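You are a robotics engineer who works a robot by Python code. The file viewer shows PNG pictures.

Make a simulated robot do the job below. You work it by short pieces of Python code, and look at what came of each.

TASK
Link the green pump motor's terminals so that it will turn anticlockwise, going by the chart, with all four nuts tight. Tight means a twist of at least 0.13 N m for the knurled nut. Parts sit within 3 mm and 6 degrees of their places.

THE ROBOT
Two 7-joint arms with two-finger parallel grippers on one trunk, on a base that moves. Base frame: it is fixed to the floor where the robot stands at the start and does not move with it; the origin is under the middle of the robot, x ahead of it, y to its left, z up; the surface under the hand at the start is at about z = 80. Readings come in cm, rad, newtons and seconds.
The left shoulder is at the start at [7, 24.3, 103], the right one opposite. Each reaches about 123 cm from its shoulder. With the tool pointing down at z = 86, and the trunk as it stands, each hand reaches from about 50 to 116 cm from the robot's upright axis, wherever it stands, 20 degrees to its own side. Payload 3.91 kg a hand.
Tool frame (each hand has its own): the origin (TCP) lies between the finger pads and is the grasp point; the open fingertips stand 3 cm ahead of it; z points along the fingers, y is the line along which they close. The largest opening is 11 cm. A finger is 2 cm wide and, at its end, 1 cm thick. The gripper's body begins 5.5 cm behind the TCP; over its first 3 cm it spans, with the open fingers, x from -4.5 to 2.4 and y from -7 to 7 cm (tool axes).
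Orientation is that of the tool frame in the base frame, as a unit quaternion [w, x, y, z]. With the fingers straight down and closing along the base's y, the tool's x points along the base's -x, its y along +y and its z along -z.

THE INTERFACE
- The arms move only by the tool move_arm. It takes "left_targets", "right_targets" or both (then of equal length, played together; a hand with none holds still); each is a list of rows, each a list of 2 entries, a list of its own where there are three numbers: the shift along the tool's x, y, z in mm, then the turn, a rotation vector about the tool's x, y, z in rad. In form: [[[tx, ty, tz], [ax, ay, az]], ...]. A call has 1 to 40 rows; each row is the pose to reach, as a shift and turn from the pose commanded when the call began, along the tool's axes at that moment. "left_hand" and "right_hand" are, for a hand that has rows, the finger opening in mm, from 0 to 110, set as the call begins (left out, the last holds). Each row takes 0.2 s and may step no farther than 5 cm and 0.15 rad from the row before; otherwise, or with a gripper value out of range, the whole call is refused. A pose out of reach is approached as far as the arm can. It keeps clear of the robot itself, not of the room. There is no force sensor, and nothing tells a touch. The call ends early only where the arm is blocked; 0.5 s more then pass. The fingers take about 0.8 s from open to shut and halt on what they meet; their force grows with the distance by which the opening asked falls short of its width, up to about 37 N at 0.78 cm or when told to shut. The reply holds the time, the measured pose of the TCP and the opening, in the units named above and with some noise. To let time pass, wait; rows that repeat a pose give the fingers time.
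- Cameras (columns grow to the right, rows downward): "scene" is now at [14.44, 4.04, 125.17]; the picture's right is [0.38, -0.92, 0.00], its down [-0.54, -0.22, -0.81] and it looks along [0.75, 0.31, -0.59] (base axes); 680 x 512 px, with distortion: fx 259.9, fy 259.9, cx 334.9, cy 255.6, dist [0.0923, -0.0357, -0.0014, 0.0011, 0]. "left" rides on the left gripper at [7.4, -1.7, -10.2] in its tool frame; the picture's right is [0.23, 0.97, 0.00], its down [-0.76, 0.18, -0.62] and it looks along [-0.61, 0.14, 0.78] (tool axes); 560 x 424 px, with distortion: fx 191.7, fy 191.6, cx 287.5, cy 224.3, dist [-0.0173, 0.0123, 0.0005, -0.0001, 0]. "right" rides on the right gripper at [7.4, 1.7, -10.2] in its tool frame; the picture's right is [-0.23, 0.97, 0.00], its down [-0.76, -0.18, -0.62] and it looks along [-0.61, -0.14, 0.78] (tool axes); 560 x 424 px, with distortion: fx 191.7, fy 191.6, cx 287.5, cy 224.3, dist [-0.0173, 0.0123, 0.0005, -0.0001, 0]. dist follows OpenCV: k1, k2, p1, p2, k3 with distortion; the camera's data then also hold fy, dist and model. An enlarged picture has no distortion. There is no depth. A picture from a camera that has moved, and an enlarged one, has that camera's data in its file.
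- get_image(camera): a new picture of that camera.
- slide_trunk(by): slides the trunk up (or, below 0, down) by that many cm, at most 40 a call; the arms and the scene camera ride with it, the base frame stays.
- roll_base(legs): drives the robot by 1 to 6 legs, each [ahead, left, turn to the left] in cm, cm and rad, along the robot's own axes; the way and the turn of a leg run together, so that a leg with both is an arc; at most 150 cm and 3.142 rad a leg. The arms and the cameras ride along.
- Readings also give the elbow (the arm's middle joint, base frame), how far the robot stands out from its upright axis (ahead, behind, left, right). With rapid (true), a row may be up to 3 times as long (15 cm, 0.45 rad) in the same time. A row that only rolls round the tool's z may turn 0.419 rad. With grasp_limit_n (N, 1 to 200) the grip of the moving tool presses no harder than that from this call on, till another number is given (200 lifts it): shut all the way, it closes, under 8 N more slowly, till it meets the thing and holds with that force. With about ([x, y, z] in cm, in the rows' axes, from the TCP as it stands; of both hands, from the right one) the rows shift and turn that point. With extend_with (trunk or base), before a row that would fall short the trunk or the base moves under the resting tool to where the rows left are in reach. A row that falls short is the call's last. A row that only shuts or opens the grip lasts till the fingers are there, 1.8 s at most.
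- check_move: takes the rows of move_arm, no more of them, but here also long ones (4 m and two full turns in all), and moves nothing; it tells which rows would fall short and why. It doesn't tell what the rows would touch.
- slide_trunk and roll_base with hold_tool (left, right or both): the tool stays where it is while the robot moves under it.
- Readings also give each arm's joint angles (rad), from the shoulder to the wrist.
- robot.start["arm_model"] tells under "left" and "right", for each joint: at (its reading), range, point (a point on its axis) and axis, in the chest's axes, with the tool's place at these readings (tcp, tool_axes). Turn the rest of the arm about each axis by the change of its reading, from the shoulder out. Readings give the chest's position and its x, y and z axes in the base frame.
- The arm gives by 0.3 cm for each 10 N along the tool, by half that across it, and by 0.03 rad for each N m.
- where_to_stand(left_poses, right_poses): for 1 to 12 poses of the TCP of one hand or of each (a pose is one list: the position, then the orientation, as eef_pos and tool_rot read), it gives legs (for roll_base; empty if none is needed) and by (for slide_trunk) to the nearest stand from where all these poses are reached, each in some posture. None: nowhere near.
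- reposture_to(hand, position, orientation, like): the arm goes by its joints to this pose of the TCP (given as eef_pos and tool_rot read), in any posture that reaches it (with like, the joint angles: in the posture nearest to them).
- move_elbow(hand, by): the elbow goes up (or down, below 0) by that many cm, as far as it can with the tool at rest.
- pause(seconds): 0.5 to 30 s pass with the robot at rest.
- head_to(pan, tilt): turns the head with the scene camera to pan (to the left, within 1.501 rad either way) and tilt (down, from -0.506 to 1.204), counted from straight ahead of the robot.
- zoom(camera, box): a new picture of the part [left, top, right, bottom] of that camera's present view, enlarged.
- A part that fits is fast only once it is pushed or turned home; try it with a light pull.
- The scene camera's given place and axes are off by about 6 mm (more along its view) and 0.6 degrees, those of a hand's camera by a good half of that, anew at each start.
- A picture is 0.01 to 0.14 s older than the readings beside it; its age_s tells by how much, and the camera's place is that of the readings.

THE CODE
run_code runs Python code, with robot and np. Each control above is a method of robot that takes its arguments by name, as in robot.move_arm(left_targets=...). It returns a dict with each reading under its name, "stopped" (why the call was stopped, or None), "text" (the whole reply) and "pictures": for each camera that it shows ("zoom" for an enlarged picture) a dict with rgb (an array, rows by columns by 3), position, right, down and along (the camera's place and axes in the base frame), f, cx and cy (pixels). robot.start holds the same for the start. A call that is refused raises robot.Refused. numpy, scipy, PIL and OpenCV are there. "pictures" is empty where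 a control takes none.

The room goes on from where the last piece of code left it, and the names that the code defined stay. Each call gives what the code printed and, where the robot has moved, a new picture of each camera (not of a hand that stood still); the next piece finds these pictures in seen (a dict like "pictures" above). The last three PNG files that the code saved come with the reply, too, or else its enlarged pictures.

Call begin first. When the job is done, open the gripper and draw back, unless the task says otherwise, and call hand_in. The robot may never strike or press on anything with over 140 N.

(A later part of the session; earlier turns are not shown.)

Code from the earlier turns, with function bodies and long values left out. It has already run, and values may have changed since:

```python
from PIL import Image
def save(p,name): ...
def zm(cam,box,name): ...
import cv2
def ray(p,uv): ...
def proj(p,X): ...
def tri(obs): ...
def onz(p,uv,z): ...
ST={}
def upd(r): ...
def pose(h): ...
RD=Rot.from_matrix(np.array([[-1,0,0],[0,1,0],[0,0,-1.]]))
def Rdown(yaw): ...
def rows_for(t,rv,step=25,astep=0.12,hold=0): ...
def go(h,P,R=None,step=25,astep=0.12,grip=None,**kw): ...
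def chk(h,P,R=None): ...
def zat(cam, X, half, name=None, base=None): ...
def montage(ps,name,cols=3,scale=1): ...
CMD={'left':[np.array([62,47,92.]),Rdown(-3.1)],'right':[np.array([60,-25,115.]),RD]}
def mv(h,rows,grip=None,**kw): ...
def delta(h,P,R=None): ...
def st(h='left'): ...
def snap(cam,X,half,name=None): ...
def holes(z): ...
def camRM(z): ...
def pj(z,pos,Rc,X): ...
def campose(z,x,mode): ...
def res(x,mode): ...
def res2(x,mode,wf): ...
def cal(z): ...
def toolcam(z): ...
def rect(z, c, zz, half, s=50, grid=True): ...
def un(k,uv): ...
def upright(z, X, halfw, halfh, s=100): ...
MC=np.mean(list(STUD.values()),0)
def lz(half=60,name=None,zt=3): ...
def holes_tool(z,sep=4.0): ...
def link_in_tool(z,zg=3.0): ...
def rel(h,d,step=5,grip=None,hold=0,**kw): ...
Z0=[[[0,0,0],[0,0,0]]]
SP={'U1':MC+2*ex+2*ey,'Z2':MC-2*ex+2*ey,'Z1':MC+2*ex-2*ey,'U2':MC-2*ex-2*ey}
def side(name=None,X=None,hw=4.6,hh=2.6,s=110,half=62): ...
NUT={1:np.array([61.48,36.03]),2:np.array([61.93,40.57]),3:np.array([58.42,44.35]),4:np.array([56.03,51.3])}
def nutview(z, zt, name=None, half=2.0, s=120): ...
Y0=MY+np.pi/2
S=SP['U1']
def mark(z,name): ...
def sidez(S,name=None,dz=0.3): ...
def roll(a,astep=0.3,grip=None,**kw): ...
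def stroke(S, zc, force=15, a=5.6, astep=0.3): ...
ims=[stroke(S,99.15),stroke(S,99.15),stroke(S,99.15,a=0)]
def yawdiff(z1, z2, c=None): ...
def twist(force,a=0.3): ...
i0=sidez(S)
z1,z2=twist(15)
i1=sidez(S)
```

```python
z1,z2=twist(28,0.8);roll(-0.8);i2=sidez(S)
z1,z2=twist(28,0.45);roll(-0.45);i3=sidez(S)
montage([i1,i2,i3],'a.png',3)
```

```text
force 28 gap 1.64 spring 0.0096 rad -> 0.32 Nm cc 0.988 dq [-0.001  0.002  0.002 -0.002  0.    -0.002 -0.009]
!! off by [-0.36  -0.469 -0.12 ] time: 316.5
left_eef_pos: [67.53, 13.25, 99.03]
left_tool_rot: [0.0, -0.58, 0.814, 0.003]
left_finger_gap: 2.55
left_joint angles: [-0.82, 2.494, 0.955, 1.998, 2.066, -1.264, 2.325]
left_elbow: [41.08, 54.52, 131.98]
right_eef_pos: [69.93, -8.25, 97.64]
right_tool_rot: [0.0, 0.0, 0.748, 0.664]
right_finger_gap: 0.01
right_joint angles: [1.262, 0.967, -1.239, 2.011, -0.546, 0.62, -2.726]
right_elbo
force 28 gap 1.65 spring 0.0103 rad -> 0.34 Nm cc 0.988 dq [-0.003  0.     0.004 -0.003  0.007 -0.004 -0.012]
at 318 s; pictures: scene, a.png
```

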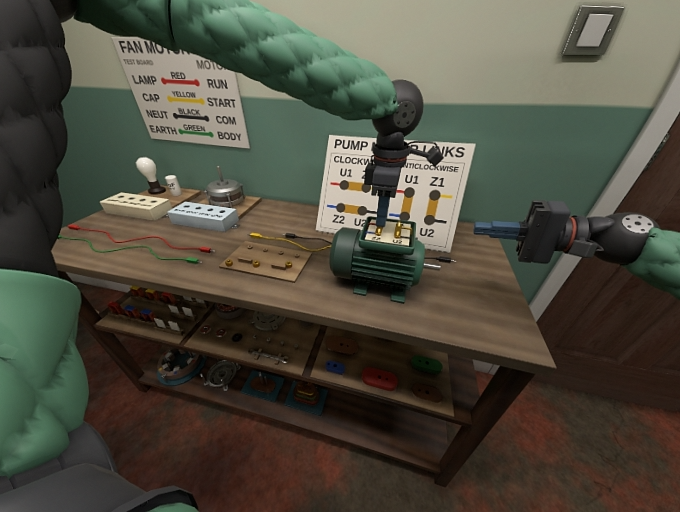

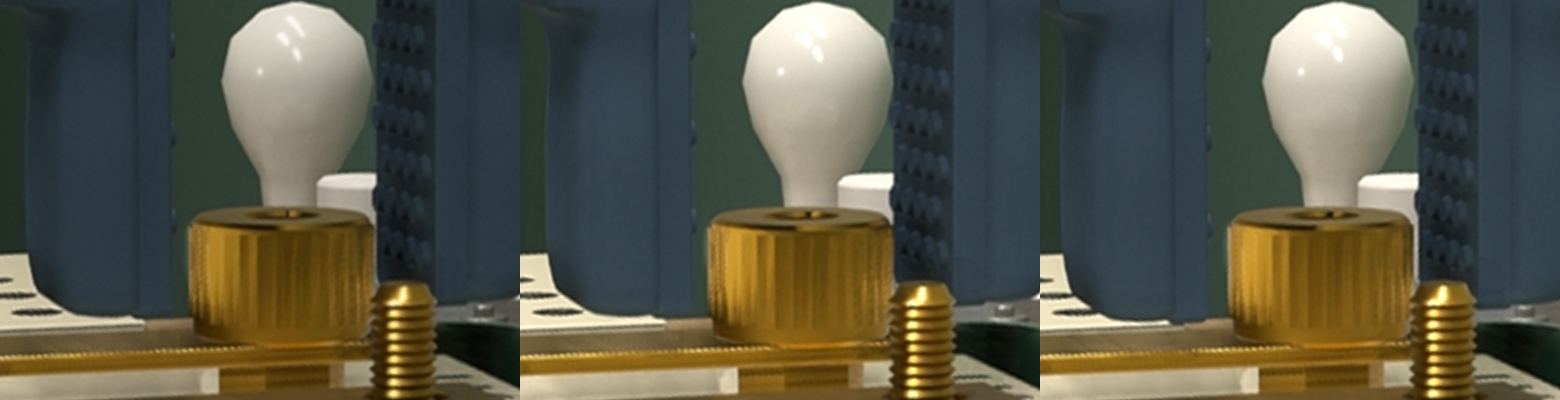

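```python
def to_nut(k,yaw):
    p,R=CMD['left']
    go('left',[p[0],p[1],104],R,step=10)
    go('left',[*NUT[k],104],Rdown(yaw),grip=27)
    go('left',[*NUT[k],89],Rdown(yaw))
    go('left',[*NUT[k],85.4],Rdown(yaw),step=10)
    upd(robot.pause(seconds=0.5));st()
    z=lz(46,'a.png',zt=3);nutview(z,85.4-82.03,'b.png')
to_nut(3,Y0)
```

```text
left cmd [58.42 44.35 85.4 ] yaw 1.694 meas-cmd [-0.22  0.02 -0.12] drot [ 0.001 -0.001 -0.002] gap 2.69 q [-0.642, 1.854, 0.567, 2.192, 1.695, -1.358, 2.463] t 327.3
at 327 s; pictures: scene, left, a.png, b.png
```

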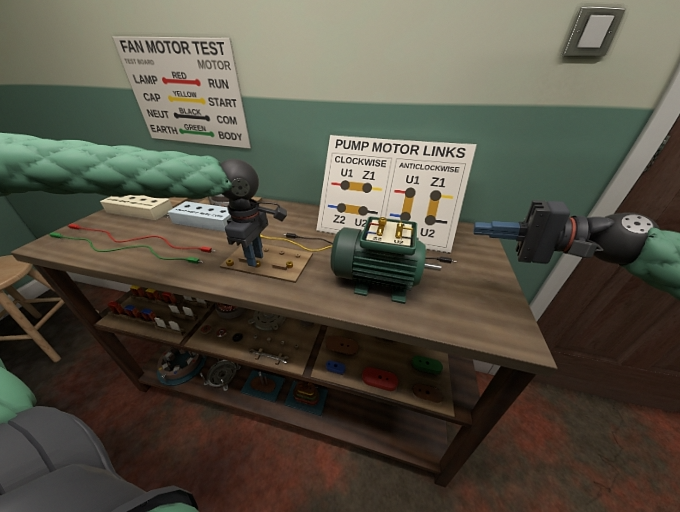

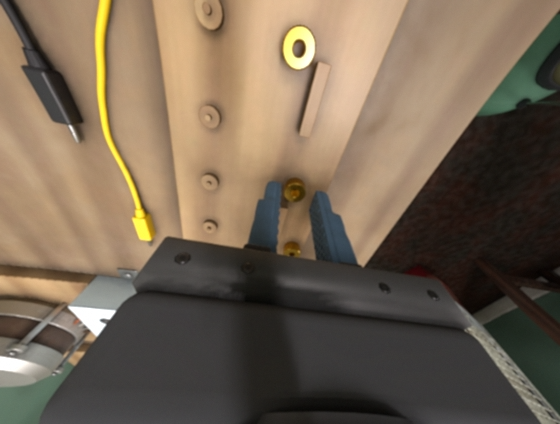

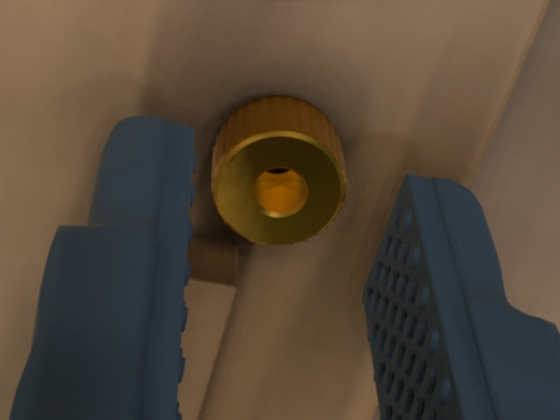

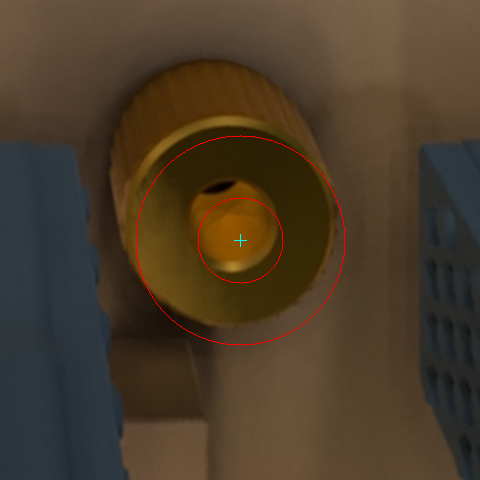

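```python
def adj(dx,dy,zc=None):
    p,R=CMD['left'];P=p+R.apply([dx,dy,0])
    if zc is not None:P[2]=zc
    go('left',P,R,step=4);upd(robot.pause(seconds=0.5));st()
adj(0.14,-0.07,84.12)
z=lz(46,None,zt=2.5);i1=nutview(z,84.12-82.03,'a.png')
```

```text
left cmd [58.507 44.22  84.12 ] yaw 1.694 meas-cmd [-0.037 -0.04  -0.03 ] drot [ 0.001 -0.001 -0.002] gap 2.69 q [-0.663, 1.862, 0.557, 2.192, 1.681, -1.33, 2.47] t 328.8
at 329 s; pictures: scene, left, a.png
```

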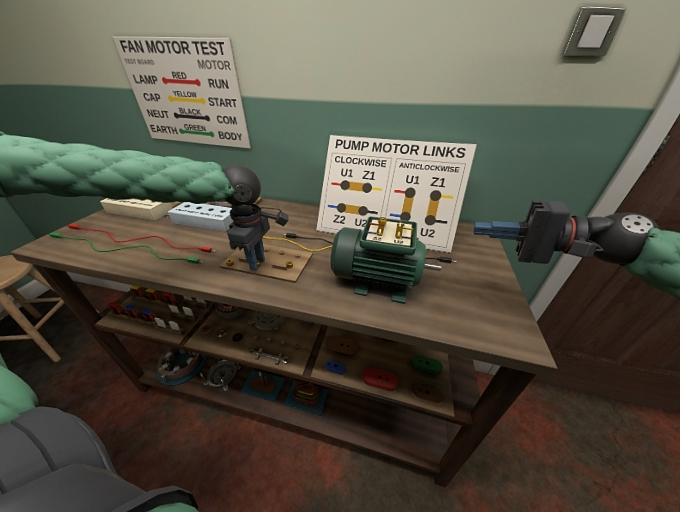

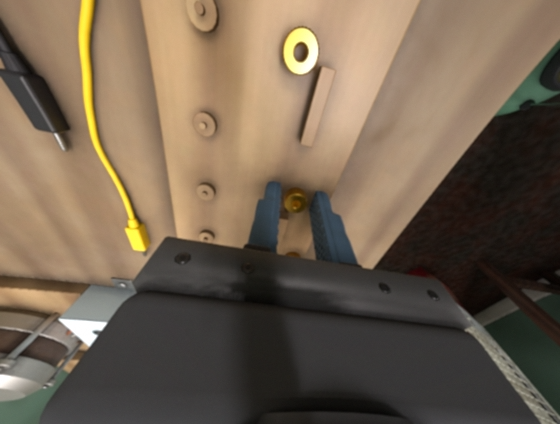

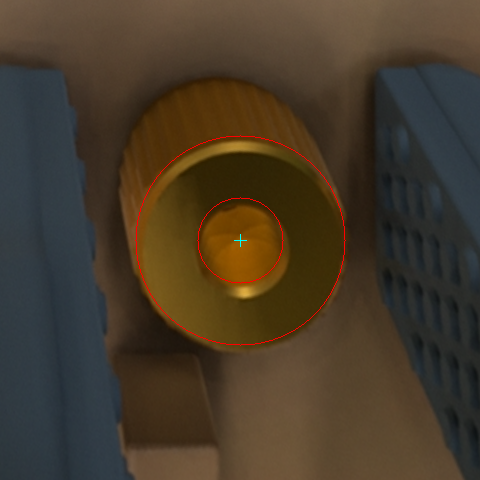

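```python
def carry(name):
    global S
    mv('left',Z0,grip=0,grasp_limit_n=15);upd(robot.pause(seconds=0.5));st()
    rel('left',[0,0,2.5],step=5)
    assert 1.55<ST['left_finger_gap']<1.8
    p,R=CMD['left'];go('left',[p[0],p[1],104],R,step=20)
    S=SP[name]
    go('left',[S[0],S[1],104],Rdown(Y0),step=20)
    go('left',[S[0],S[1],102.3],Rdown(Y0),step=6);upd(robot.pause(seconds=0.5));st()
    z=lz(80,None,zt=5);mark(z,'a.png')
    go('left',[S[0],S[1],100.25],Rdown(Y0),step=4);upd(robot.pause(seconds=0.5));st()
    z=lz(46,None,zt=2.5);montage([sidez(S),nutview(z,2.05,s=100)],'b.png',2)
carry('Z2')
```

```text
left cmd [58.507 44.22  84.12 ] yaw 1.694 meas-cmd [-0.237  0.03  -0.09 ] drot [-0.004  0.001 -0.003] gap 1.65 q [-0.661, 1.861, 0.557, 2.189, 1.684, -1.332, 2.464] t 330.4
left cmd [ 63.921  13.226 102.3  ] yaw 1.694 meas-cmd [-0.321 -0.136 -0.18 ] drot [ 0.004 -0.004 -0.003] gap 1.64 q [-0.703, 2.501, 0.909, 2.068, 2.14, -1.239, 2.791] t 341.2
{'U1': [128.7, 169.6], 'Z2': [281.2, 203.0], 'Z1': [149.7, 0.0], 'U2': [325.9, 45.2]}
left cmd [ 63.921  13.226 100.25 ] yaw 1.694 meas-cmd [-0.321 -0.126 -0.21 ] drot [ 0.004 -0.004 -0.003] gap 1.64 q [-0.717, 2.506, 0.89, 2.082, 2.117, -1.206, 2.803] t 343.2
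at 343 s; pictures: scene, left, a.png, b.png
```

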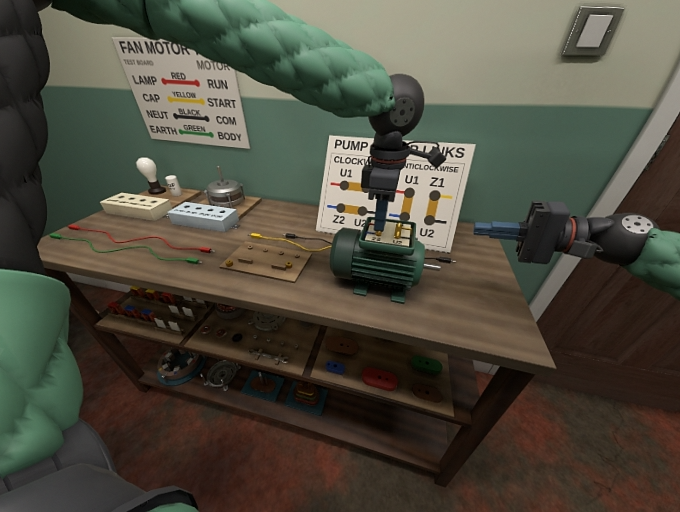

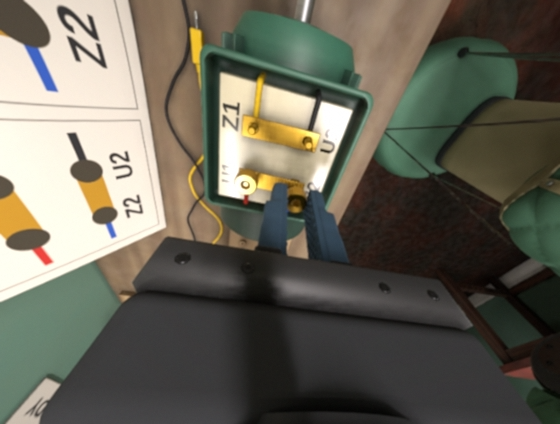

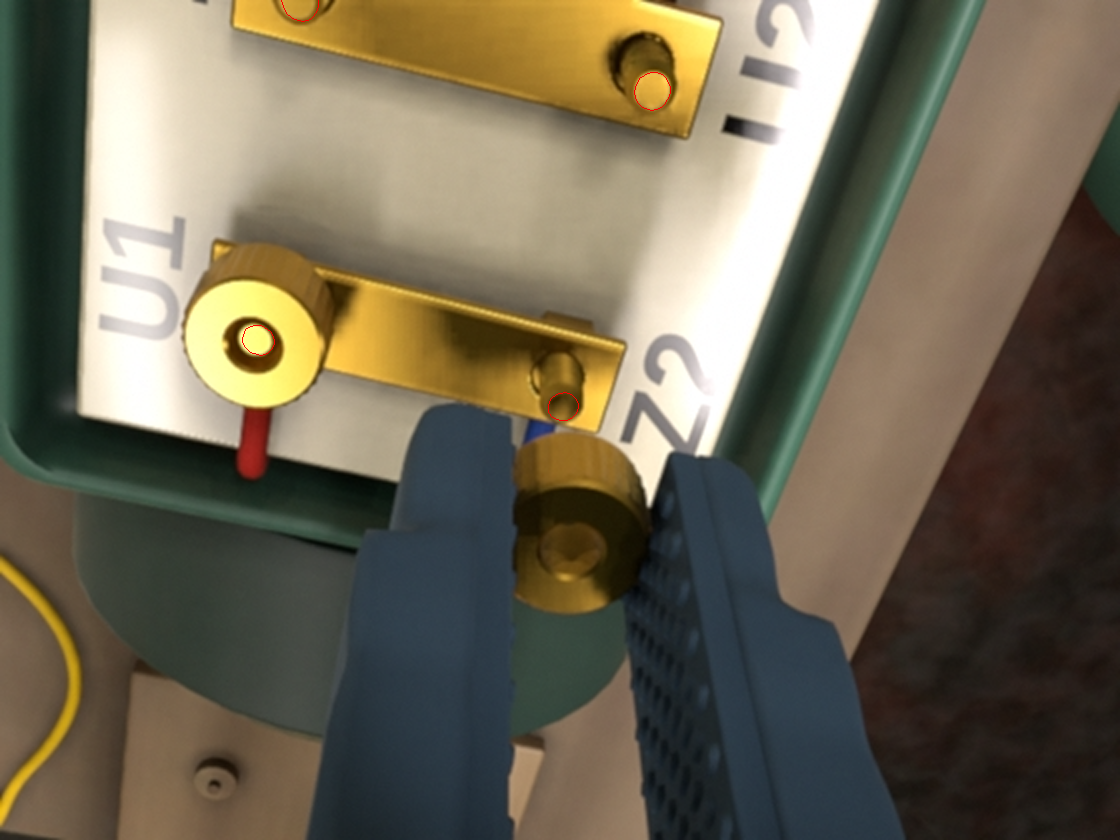

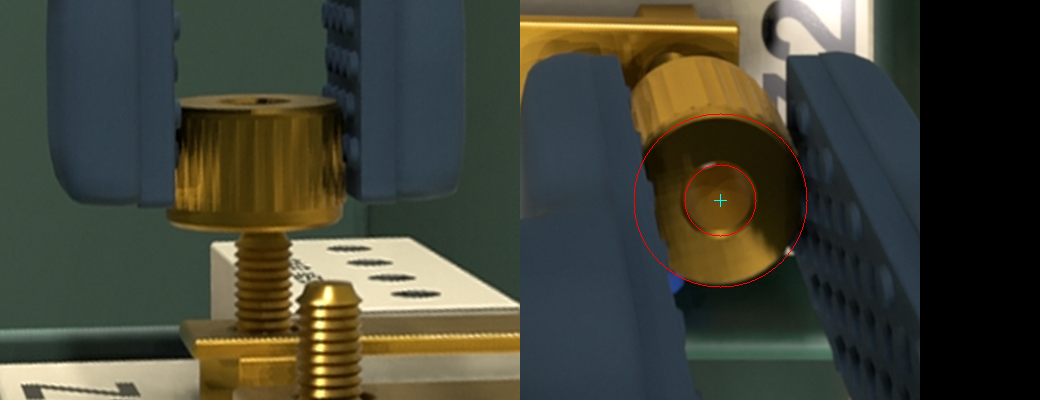

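```python
S=S+[0.06,0,0]
ims=[]
for zc in [99.85,99.5,99.33]:
    go('left',[S[0],S[1],zc],Rdown(Y0),step=1.5);upd(robot.pause(seconds=0.5));st()
    ims.append(sidez(S));z=lz(46,None,zt=2.5);ims.append(nutview(z,2.05,s=100))
montage(ims[0::2]+ims[1::2],'a.png',3)
```

```text
left cmd [63.981 13.226 99.85 ] yaw 1.694 meas-cmd [-0.321 -0.126 -0.25 ] drot [ 0.007 -0.004 -0.003] gap 1.64 q [-0.723, 2.508, 0.887, 2.082, 2.112, -1.199, 2.803] t 344.8
left cmd [63.981 13.226 99.5  ] yaw 1.694 meas-cmd [-0.311 -0.106 -0.19 ] drot [ 0.003 -0.003 -0.003] gap 1.64 q [-0.726, 2.508, 0.883, 2.084, 2.11, -1.194, 2.803] t 346.3
left cmd [63.981 13.226 99.33 ] yaw 1.694 meas-cmd [-0.301 -0.106 -0.02 ] drot [ 0.003 -0.003 -0.003] gap 1.64 q [-0.726, 2.508, 0.883, 2.084, 2.11, -1.194, 2.803] t 347.3
at 347 s; pictures: scene, left, a.png
```

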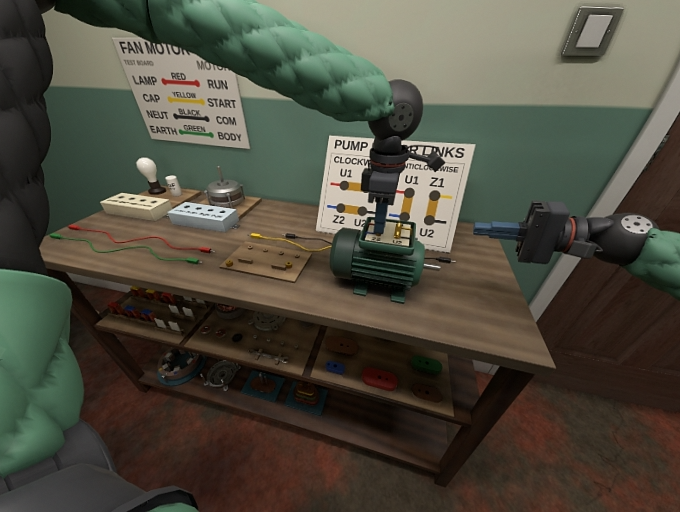

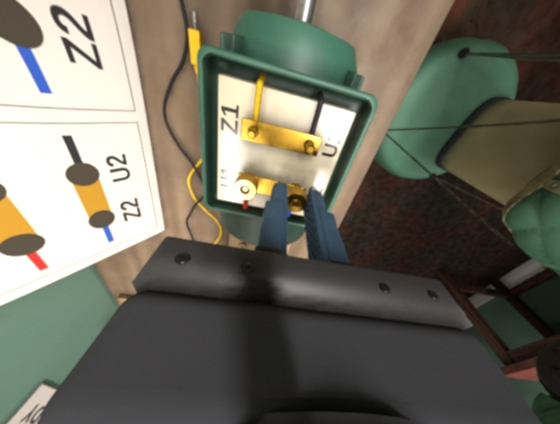

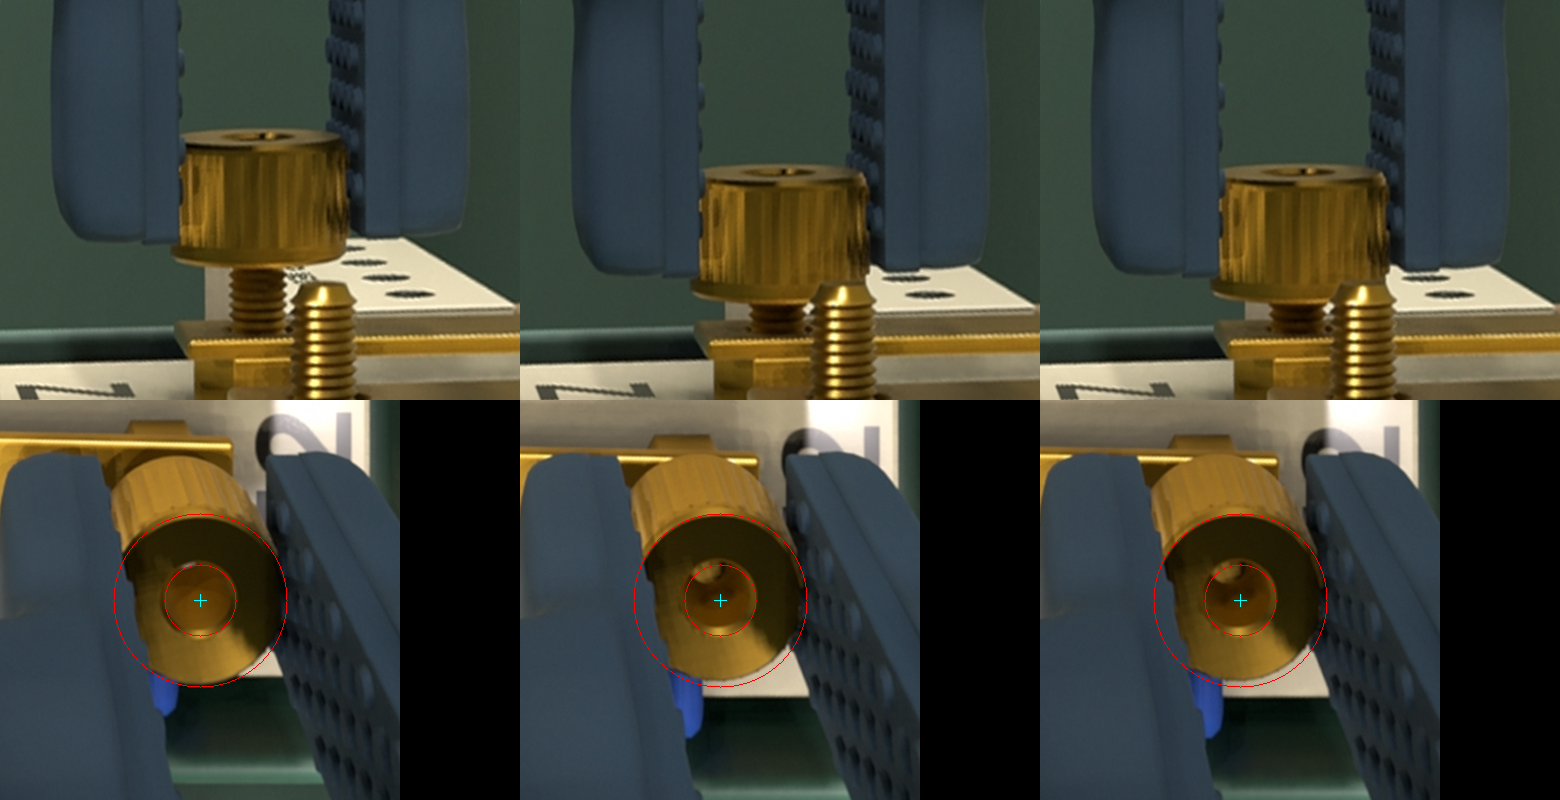

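```python
i0=ims[4]
roll(5.6,0.2);st()
S=SP['Z2']+[0.03,0,0]
ims=[i0,stroke(S,99.25),stroke(S,99.2),stroke(S,99.2),stroke(S,99.18),stroke(S,99.18,a=0)]
montage(ims,'a.png',3)
```

```text
left cmd [63.981 13.226 99.33 ] yaw 2.377 meas-cmd [-0.301 -0.066 -0.01 ] drot [ 0.003  0.003 -0.002] gap 1.64 q [-0.972, 2.396, 1.189, 2.082, 1.965, -1.41, -2.688] t 353.3
left cmd [63.951 13.226 99.25 ] yaw 2.377 meas-cmd [-0.201 -0.166 -0.14 ] drot [ 0.003  0.003 -0.007] gap 1.65 q [-0.981, 2.395, 1.194, 2.086, 1.955, -1.41, -2.688] t 363.7
left cmd [63.951 13.226 99.2  ] yaw 2.377 meas-cmd [-0.201 -0.166 -0.29 ] drot [ 0.001  0.004 -0.007] gap 1.68 q [-0.981, 2.395, 1.192, 2.086, 1.957, -1.408, -2.688] t 373.8
left cmd [63.951 13.226 99.2  ] yaw 2.377 meas-cmd [-0.201 -0.166 -0.26 ] drot [ 0.001 -0.003 -0.002] gap 1.68 q [-0.962, 2.398, 1.171, 2.087, 1.963, -1.391, -2.69] t 384.1
left cmd [63.951 13.226 99.18 ] yaw 2.377 meas-cmd [-0.171 -0.216 -0.19 ] drot [ 0.002 -0.001 -0.003] gap 1.73 q [-0.976, 2.395, 1.19, 2.086, 1.957, -1.405, -2.684] t 394.4
at 399 s; pictures: scene, left, a.png
```

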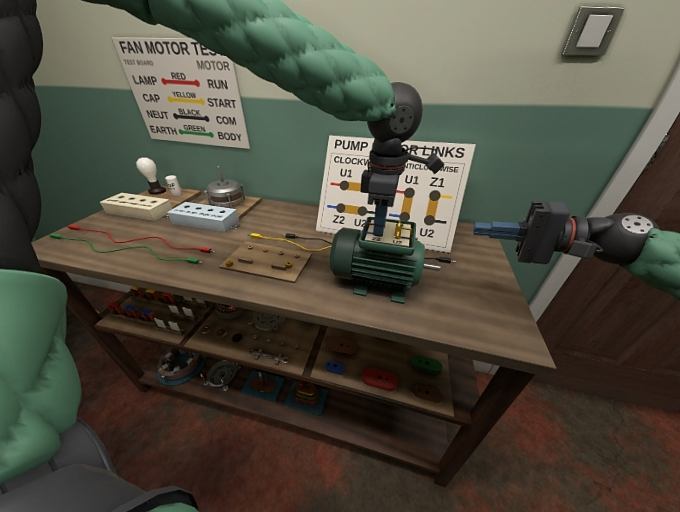

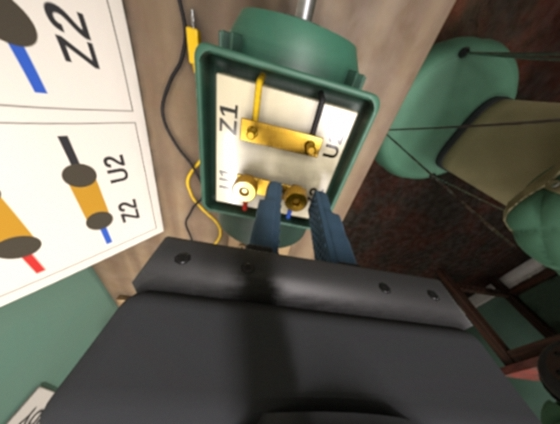

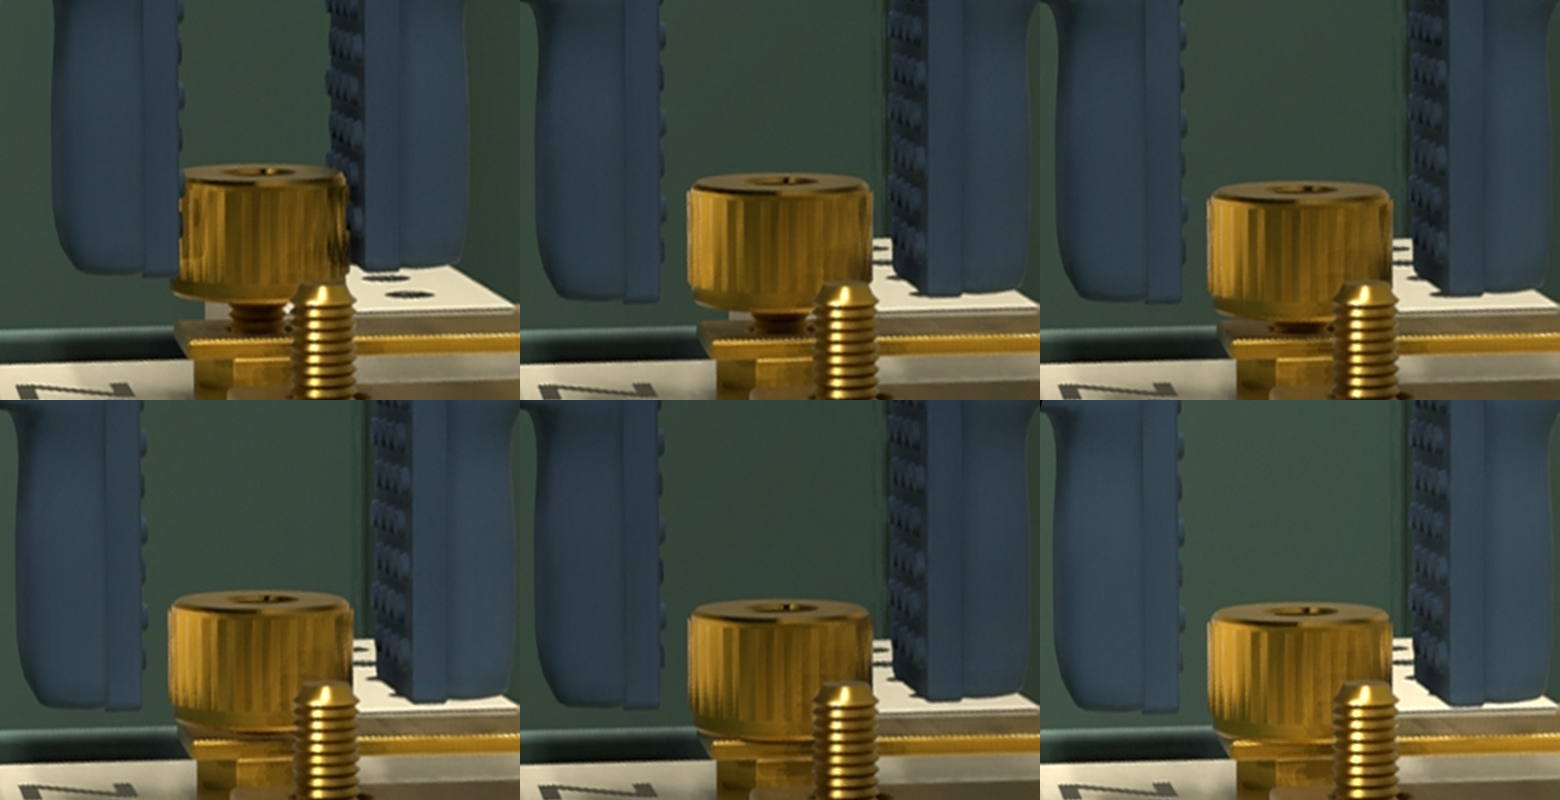

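```python
def snug():
    out=[sidez(S)]
    for a in(0.8,0.45):
        twist(28,a);roll(-a);out.append(sidez(S))
    montage(out,'a.png',3)
snug()
```

```text
force 28 gap 1.65 spring 0.0011 rad -> 0.04 Nm cc 0.959 dq [ 0.     0.     0.     0.     0.     0.    -0.002]
force 28 gap 1.65 spring 0.0002 rad -> 0.01 Nm cc 0.992 dq [-0.008 -0.005  0.011  0.    -0.005 -0.009  0.003]
at 414 s; pictures: scene, a.png
```

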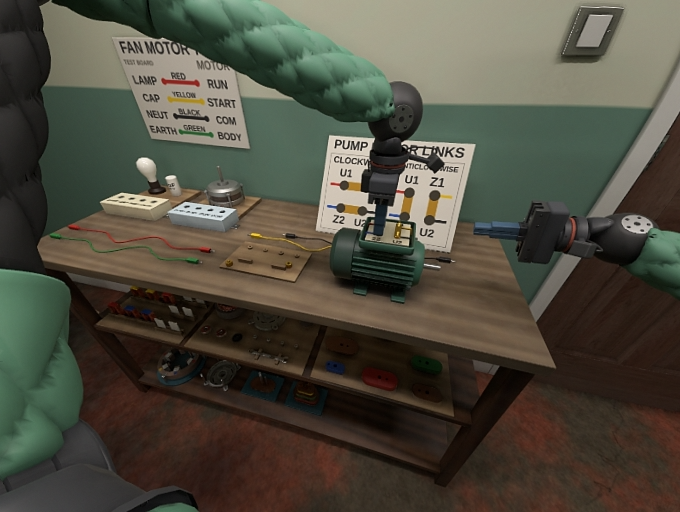

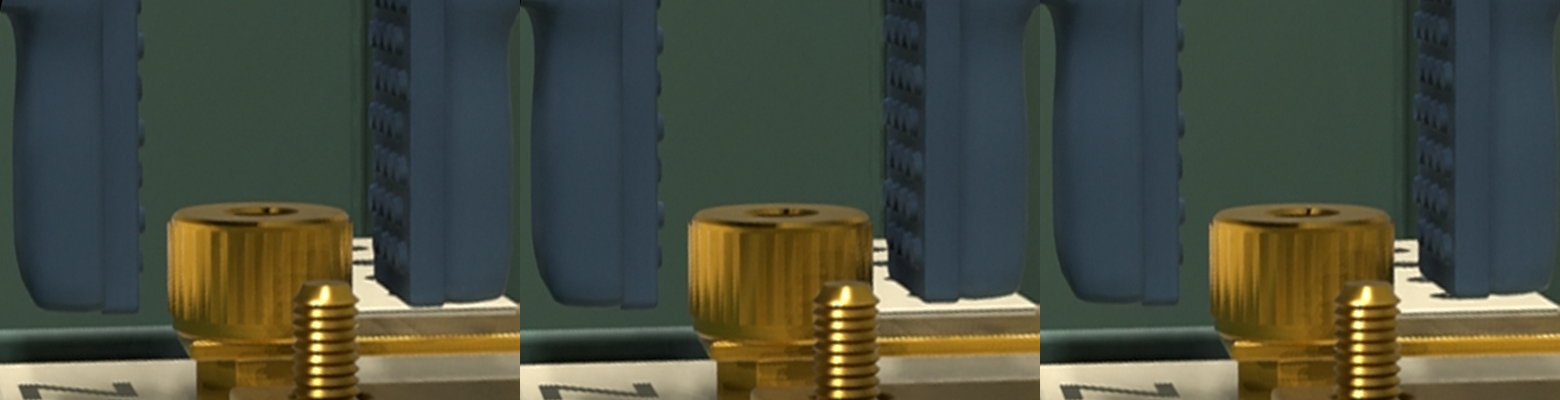

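```python
sn=np.array(Image.open('a.png'))
rel('left',[0,0,3],step=6);upd(robot.pause(seconds=0.5))
u=side('a.png',MC+[0,2,-0.3],hw=3.8,hh=1.6,s=180,half=50)
zs=snap('scene',MC,24,'b.png')
z=lz(50,'c.png',zt=5.5)
def topedge(im,x0,x1):
    g=im[:,x0:x1].astype(float);v=(g[...,0]-g[...,2]).mean(1)
    i=150+np.argmax(v[150:]>25);return i-1+(25-v[i-1])/(v[i]-v[i-1])
print([round(topedge(i['rgb'],240,280),1) for i in ims],[round(topedge(sn[:,k*520:(k+1)*520],240,280),1) for k in range(3)])
```

```text
[np.float64(163.7), np.float64(172.5), np.float64(180.7), np.float64(190.0), np.float64(199.0), np.float64(201.7)] [np.float64(201.9), np.float64(203.0), np.float64(203.1)]
at 416 s; pictures: scene, left, a.png, b.png, c.png
```

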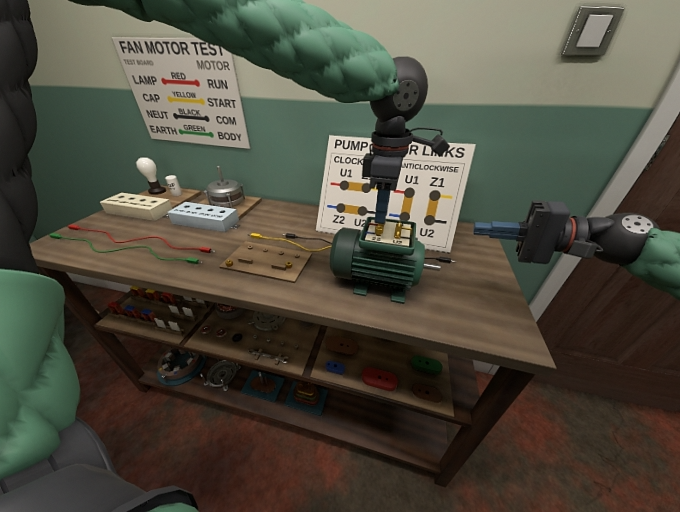

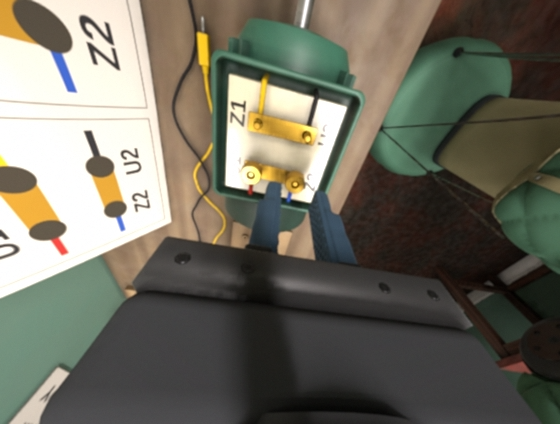

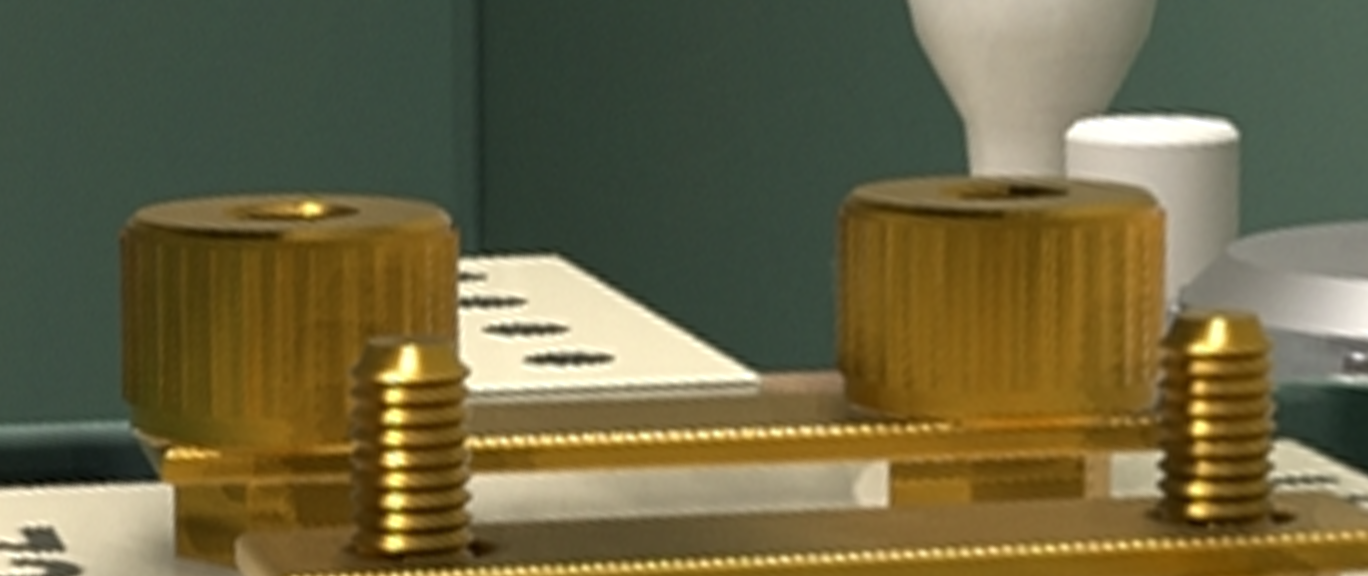

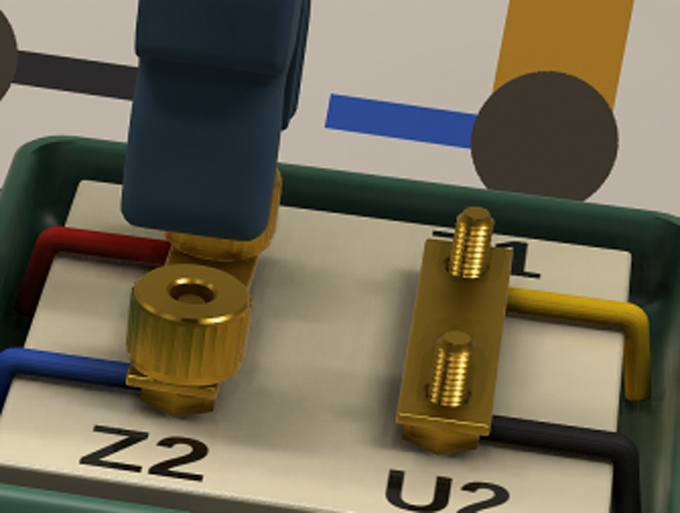

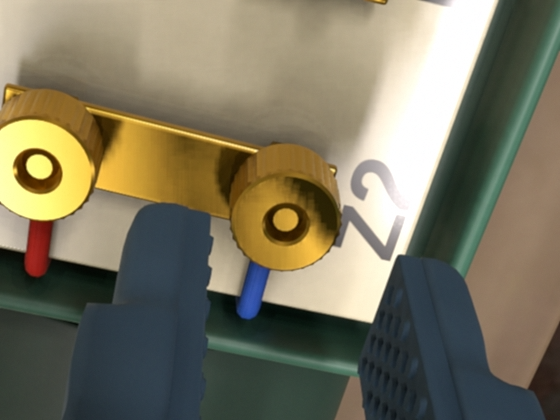

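```python
def knurl(S,s=160):
    # unrolled strip of the nut's side from the side camera
    u=sidez(S);return u
def probe(force,n=8,da=0.07,zc=99.15):
    go('left',[S[0],S[1],zc],Rdown(Y0+0.1),step=5,grip=25)
    mv('left',Z0,grip=0,grasp_limit_n=force);upd(robot.pause(seconds=0.7))
    zs=[snap('left',MC+[0,0,-1.5],110)];us=[sidez(S)];out=[]
    for i in range(n):
        roll(da,0.05)
        zs.append(snap('left',MC+[0,0,-1.5],110));us.append(sidez(S))
        d=yawdiff(zs[0],zs[-1]);out.append(d[0])
        print(i,'yaw err %.4f'%d[0],'cc %.2f'%d[1],'gap',ST['left_finger_gap'],'j7',ST['left_joint angles'][6],'top %.1f'%topedge(us[-1]['rgb'],255,275))
    mv('left',Z0,grip=25);upd(robot.pause(seconds=0.5))
    zs.append(snap('left',MC+[0,0,-1.5],110));us.append(sidez(S))
    print('open yaw err %.4f'%yawdiff(zs[0],zs[-1])[0],ST['left_joint angles'][6])
    strip=np.vstack([cv2.resize(u['rgb'][232:272,160:380],None,fx=4,fy=2,interpolation=cv2.INTER_CUBIC) for u in us])
    Image.fromarray(strip).save('a.png')
    return zs,us
zs_,us_=probe(28)
```

```text
0 yaw err -0.0072 cc 0.97 gap 1.62 j7 2.822 top 202.3
1 yaw err -0.0016 cc 0.94 gap 1.62 j7 2.756 top 203.0
2 yaw err -0.0054 cc 0.93 gap 1.62 j7 2.698 top 202.1
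3 yaw err -0.0044 cc 0.92 gap 1.62 j7 2.632 top 202.8
4 yaw err -0.0051 cc 0.91 gap 1.63 j7 2.567 top 202.2
5 yaw err -0.0092 cc 0.90 gap 1.67 j7 2.506 top 202.3
6 yaw err -0.0015 cc 0.88 gap 1.67 j7 2.443 top 203.9
7 yaw err -0.0030 cc 0.88 gap 1.62 j7 2.375 top 201.9
open yaw err 0.0029 2.368
at 427 s; pictures: scene, left, a.png
```

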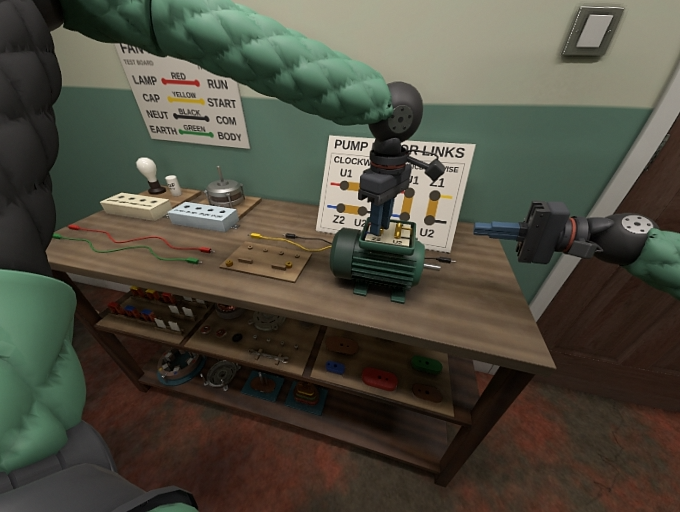

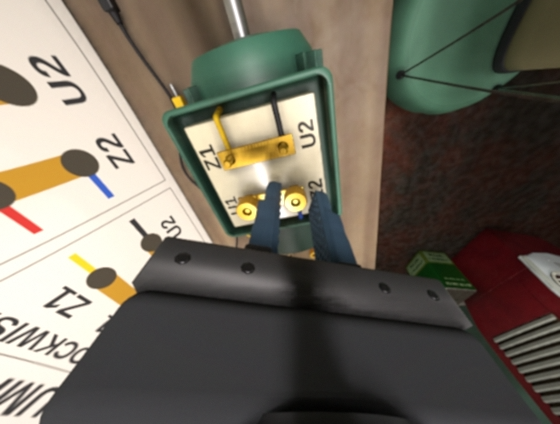

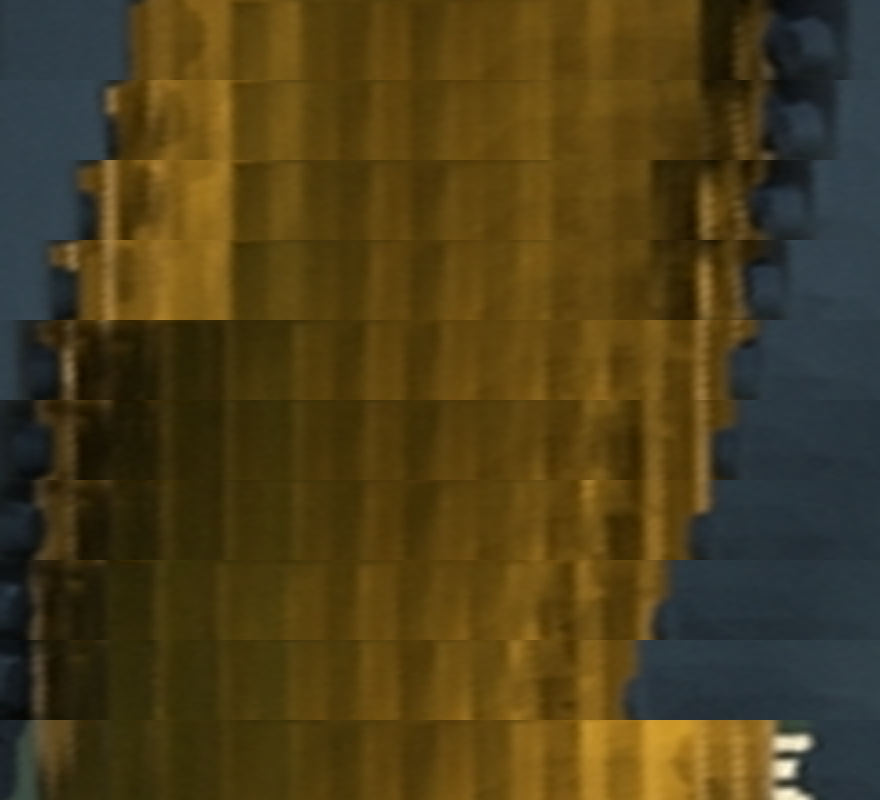

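```python
to_nut(4,0.1)
```

```text
left cmd [56.03 51.3  85.4 ] yaw 0.100 meas-cmd [ 0.   -0.07 -0.03] drot [ 0.    -0.002 -0.004] gap 2.77 q [-0.703, 1.639, 0.71, 2.171, 1.611, -1.541, 0.74] t 436.4
at 436 s; pictures: scene, left, a.png, b.png
```

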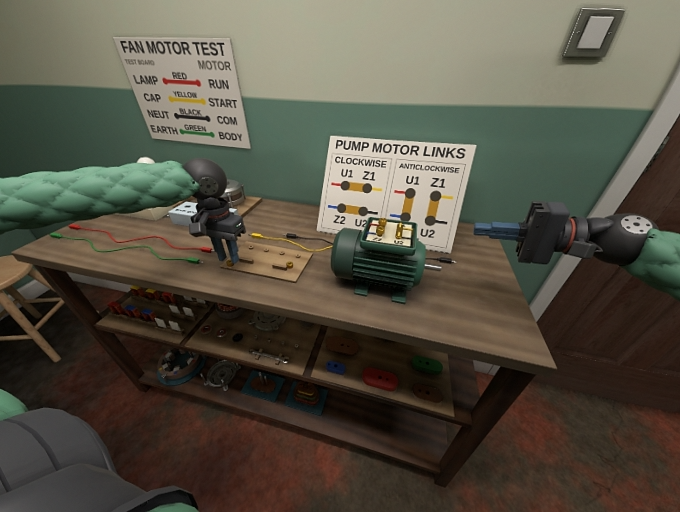

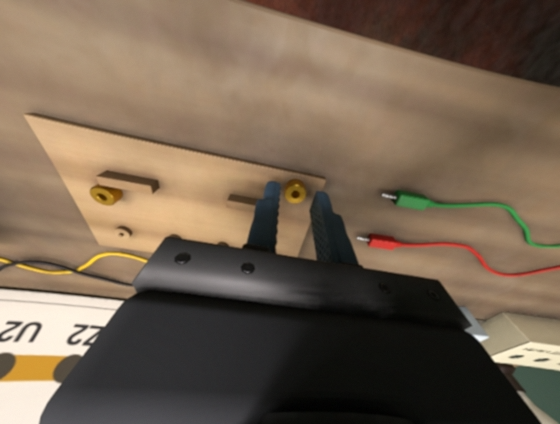

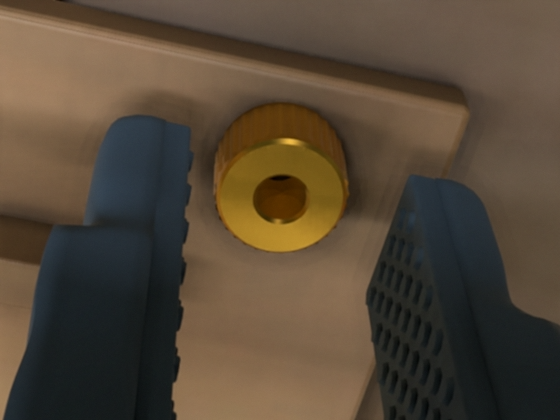

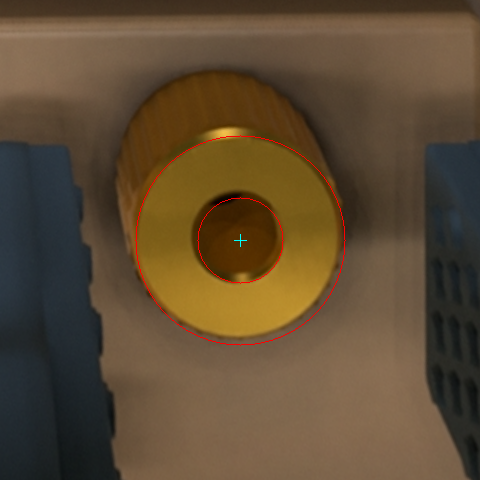

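```python
adj(0.02,-0.03,84.12)
z=lz(46,None,zt=2.5);i1=nutview(z,84.12-82.03,'c.png')
carry('Z1')
```

```text
left cmd [56.013 51.268 84.12 ] yaw 0.100 meas-cmd [-0.073 -0.038 -0.13 ] drot [ 0.    -0.002 -0.004] gap 2.77 q [-0.712, 1.637, 0.695, 2.173, 1.595, -1.522, 0.742] t 438.2
left cmd [56.013 51.268 84.12 ] yaw 0.100 meas-cmd [-0.063 -0.018 -0.13 ] drot [-0.002 -0.    -0.004] gap 1.69 q [-0.733, 1.635, 0.721, 2.171, 1.6, -1.529, 0.74] t 440.0
left cmd [ 68.383   9.749 102.3  ] yaw 1.694 meas-cmd [-0.273 -0.109 -0.07 ] drot [ 0.    -0.003 -0.   ] gap 1.69 q [-0.815, 2.552, 1.009, 1.953, 2.112, -1.288, 2.801] t 451.4
{'U1': [247.4, 322.3], 'Z2': [374.1, 346.5], 'Z1': [281.2, 203.0], 'U2': [423.9, 234.2]}
left cmd [ 68.383   9.749 100.25 ] yaw 1.694 meas-cmd [-0.313 -0.149 -0.15 ] drot [ 0.    -0.003 -0.   ] gap 1.69 q [-0.838, 2.553, 1.0, 1.967, 2.086, -1.264, 2.815] t 453.6
at 454 s; pictures: scene, left, c.png, a.png, b.png
```

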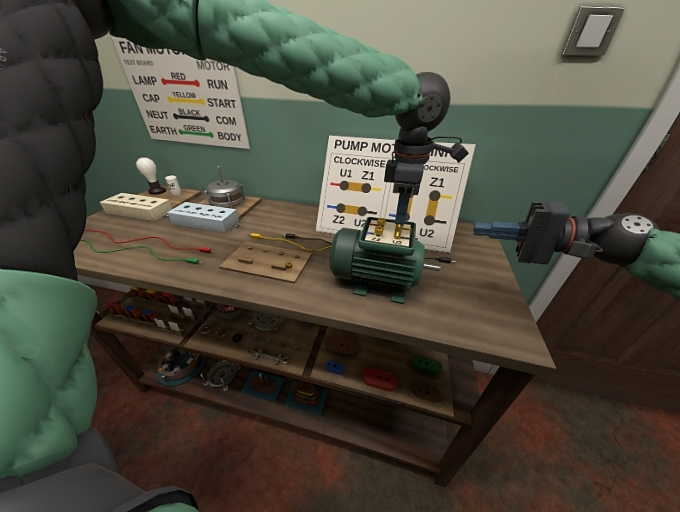

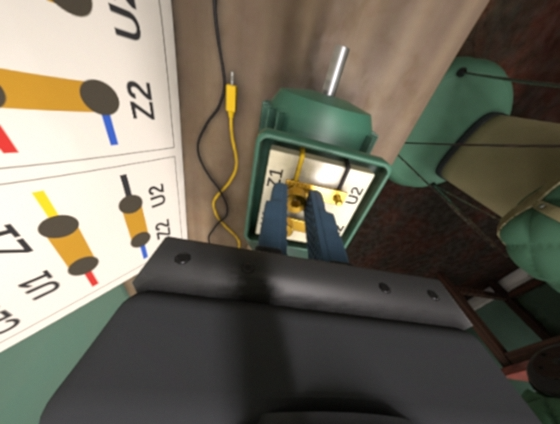

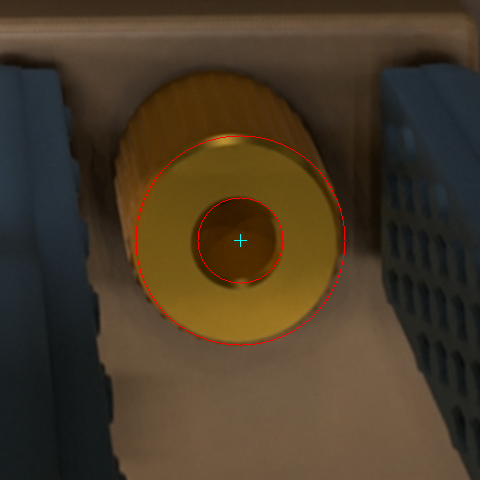

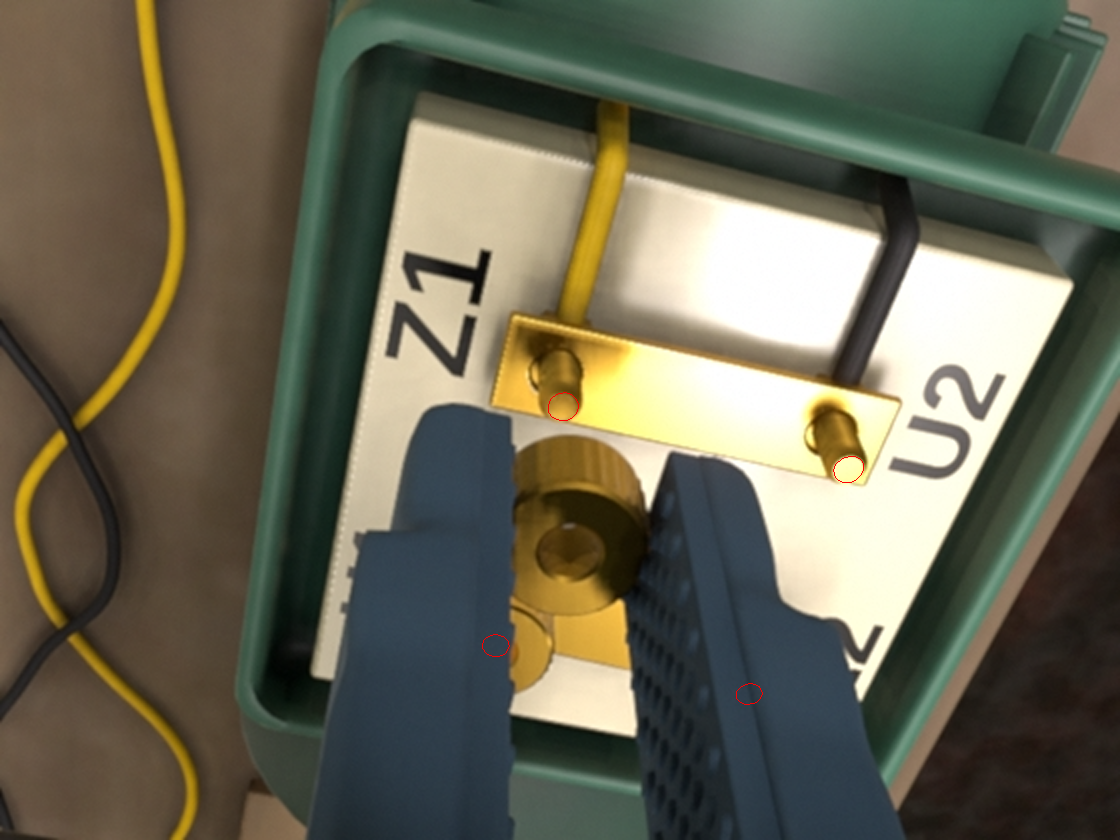

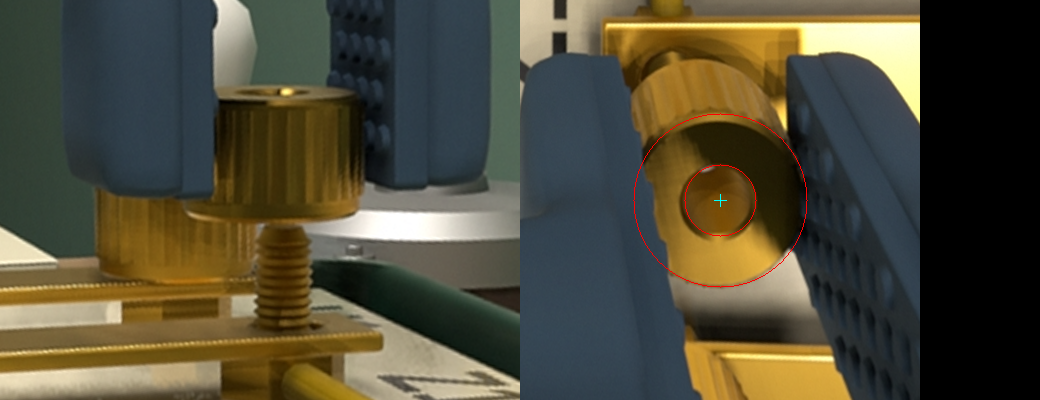

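```python
def seat(dx,dy=0,zs=(100.2,99.85,99.5,99.33)):
    global S,ims
    S=S+[dx,dy,0];ims=[]
    for zc in zs:
        go('left',[S[0],S[1],zc],Rdown(Y0),step=1.5);upd(robot.pause(seconds=0.5));st()
        ims.append(sidez(S));z=lz(46,None,zt=2.5);ims.append(nutview(z,2.05,s=100))
    montage(ims[0::2]+ims[1::2],'a.png',len(zs),0.8)
seat(0.08)
```

```text
left cmd [ 68.463   9.749 100.2  ] yaw 1.694 meas-cmd [-0.303 -0.239 -0.15 ] drot [ 0.    -0.003 -0.   ] gap 1.69 q [-0.84, 2.553, 1.0, 1.965, 2.086, -1.264, 2.815] t 454.4
left cmd [68.463  9.749 99.85 ] yaw 1.694 meas-cmd [-0.213 -0.189 -0.22 ] drot [ 0.    -0.003 -0.   ] gap 1.69 q [-0.843, 2.553, 0.997, 1.965, 2.082, -1.258, 2.815] t 455.9
left cmd [68.463  9.749 99.5  ] yaw 1.694 meas-cmd [-0.203 -0.149 -0.08 ] drot [-0.001 -0.001 -0.002] gap 1.68 q [-0.845, 2.553, 0.993, 1.969, 2.079, -1.251, 2.815] t 457.3
left cmd [68.463  9.749 99.33 ] yaw 1.694 meas-cmd [-0.213 -0.149  0.09 ] drot [-0.001 -0.001 -0.002] gap 1.68 q [-0.845, 2.553, 0.991, 1.969, 2.079, -1.251, 2.815] t 458.4
at 458 s; pictures: scene, left, a.png
```

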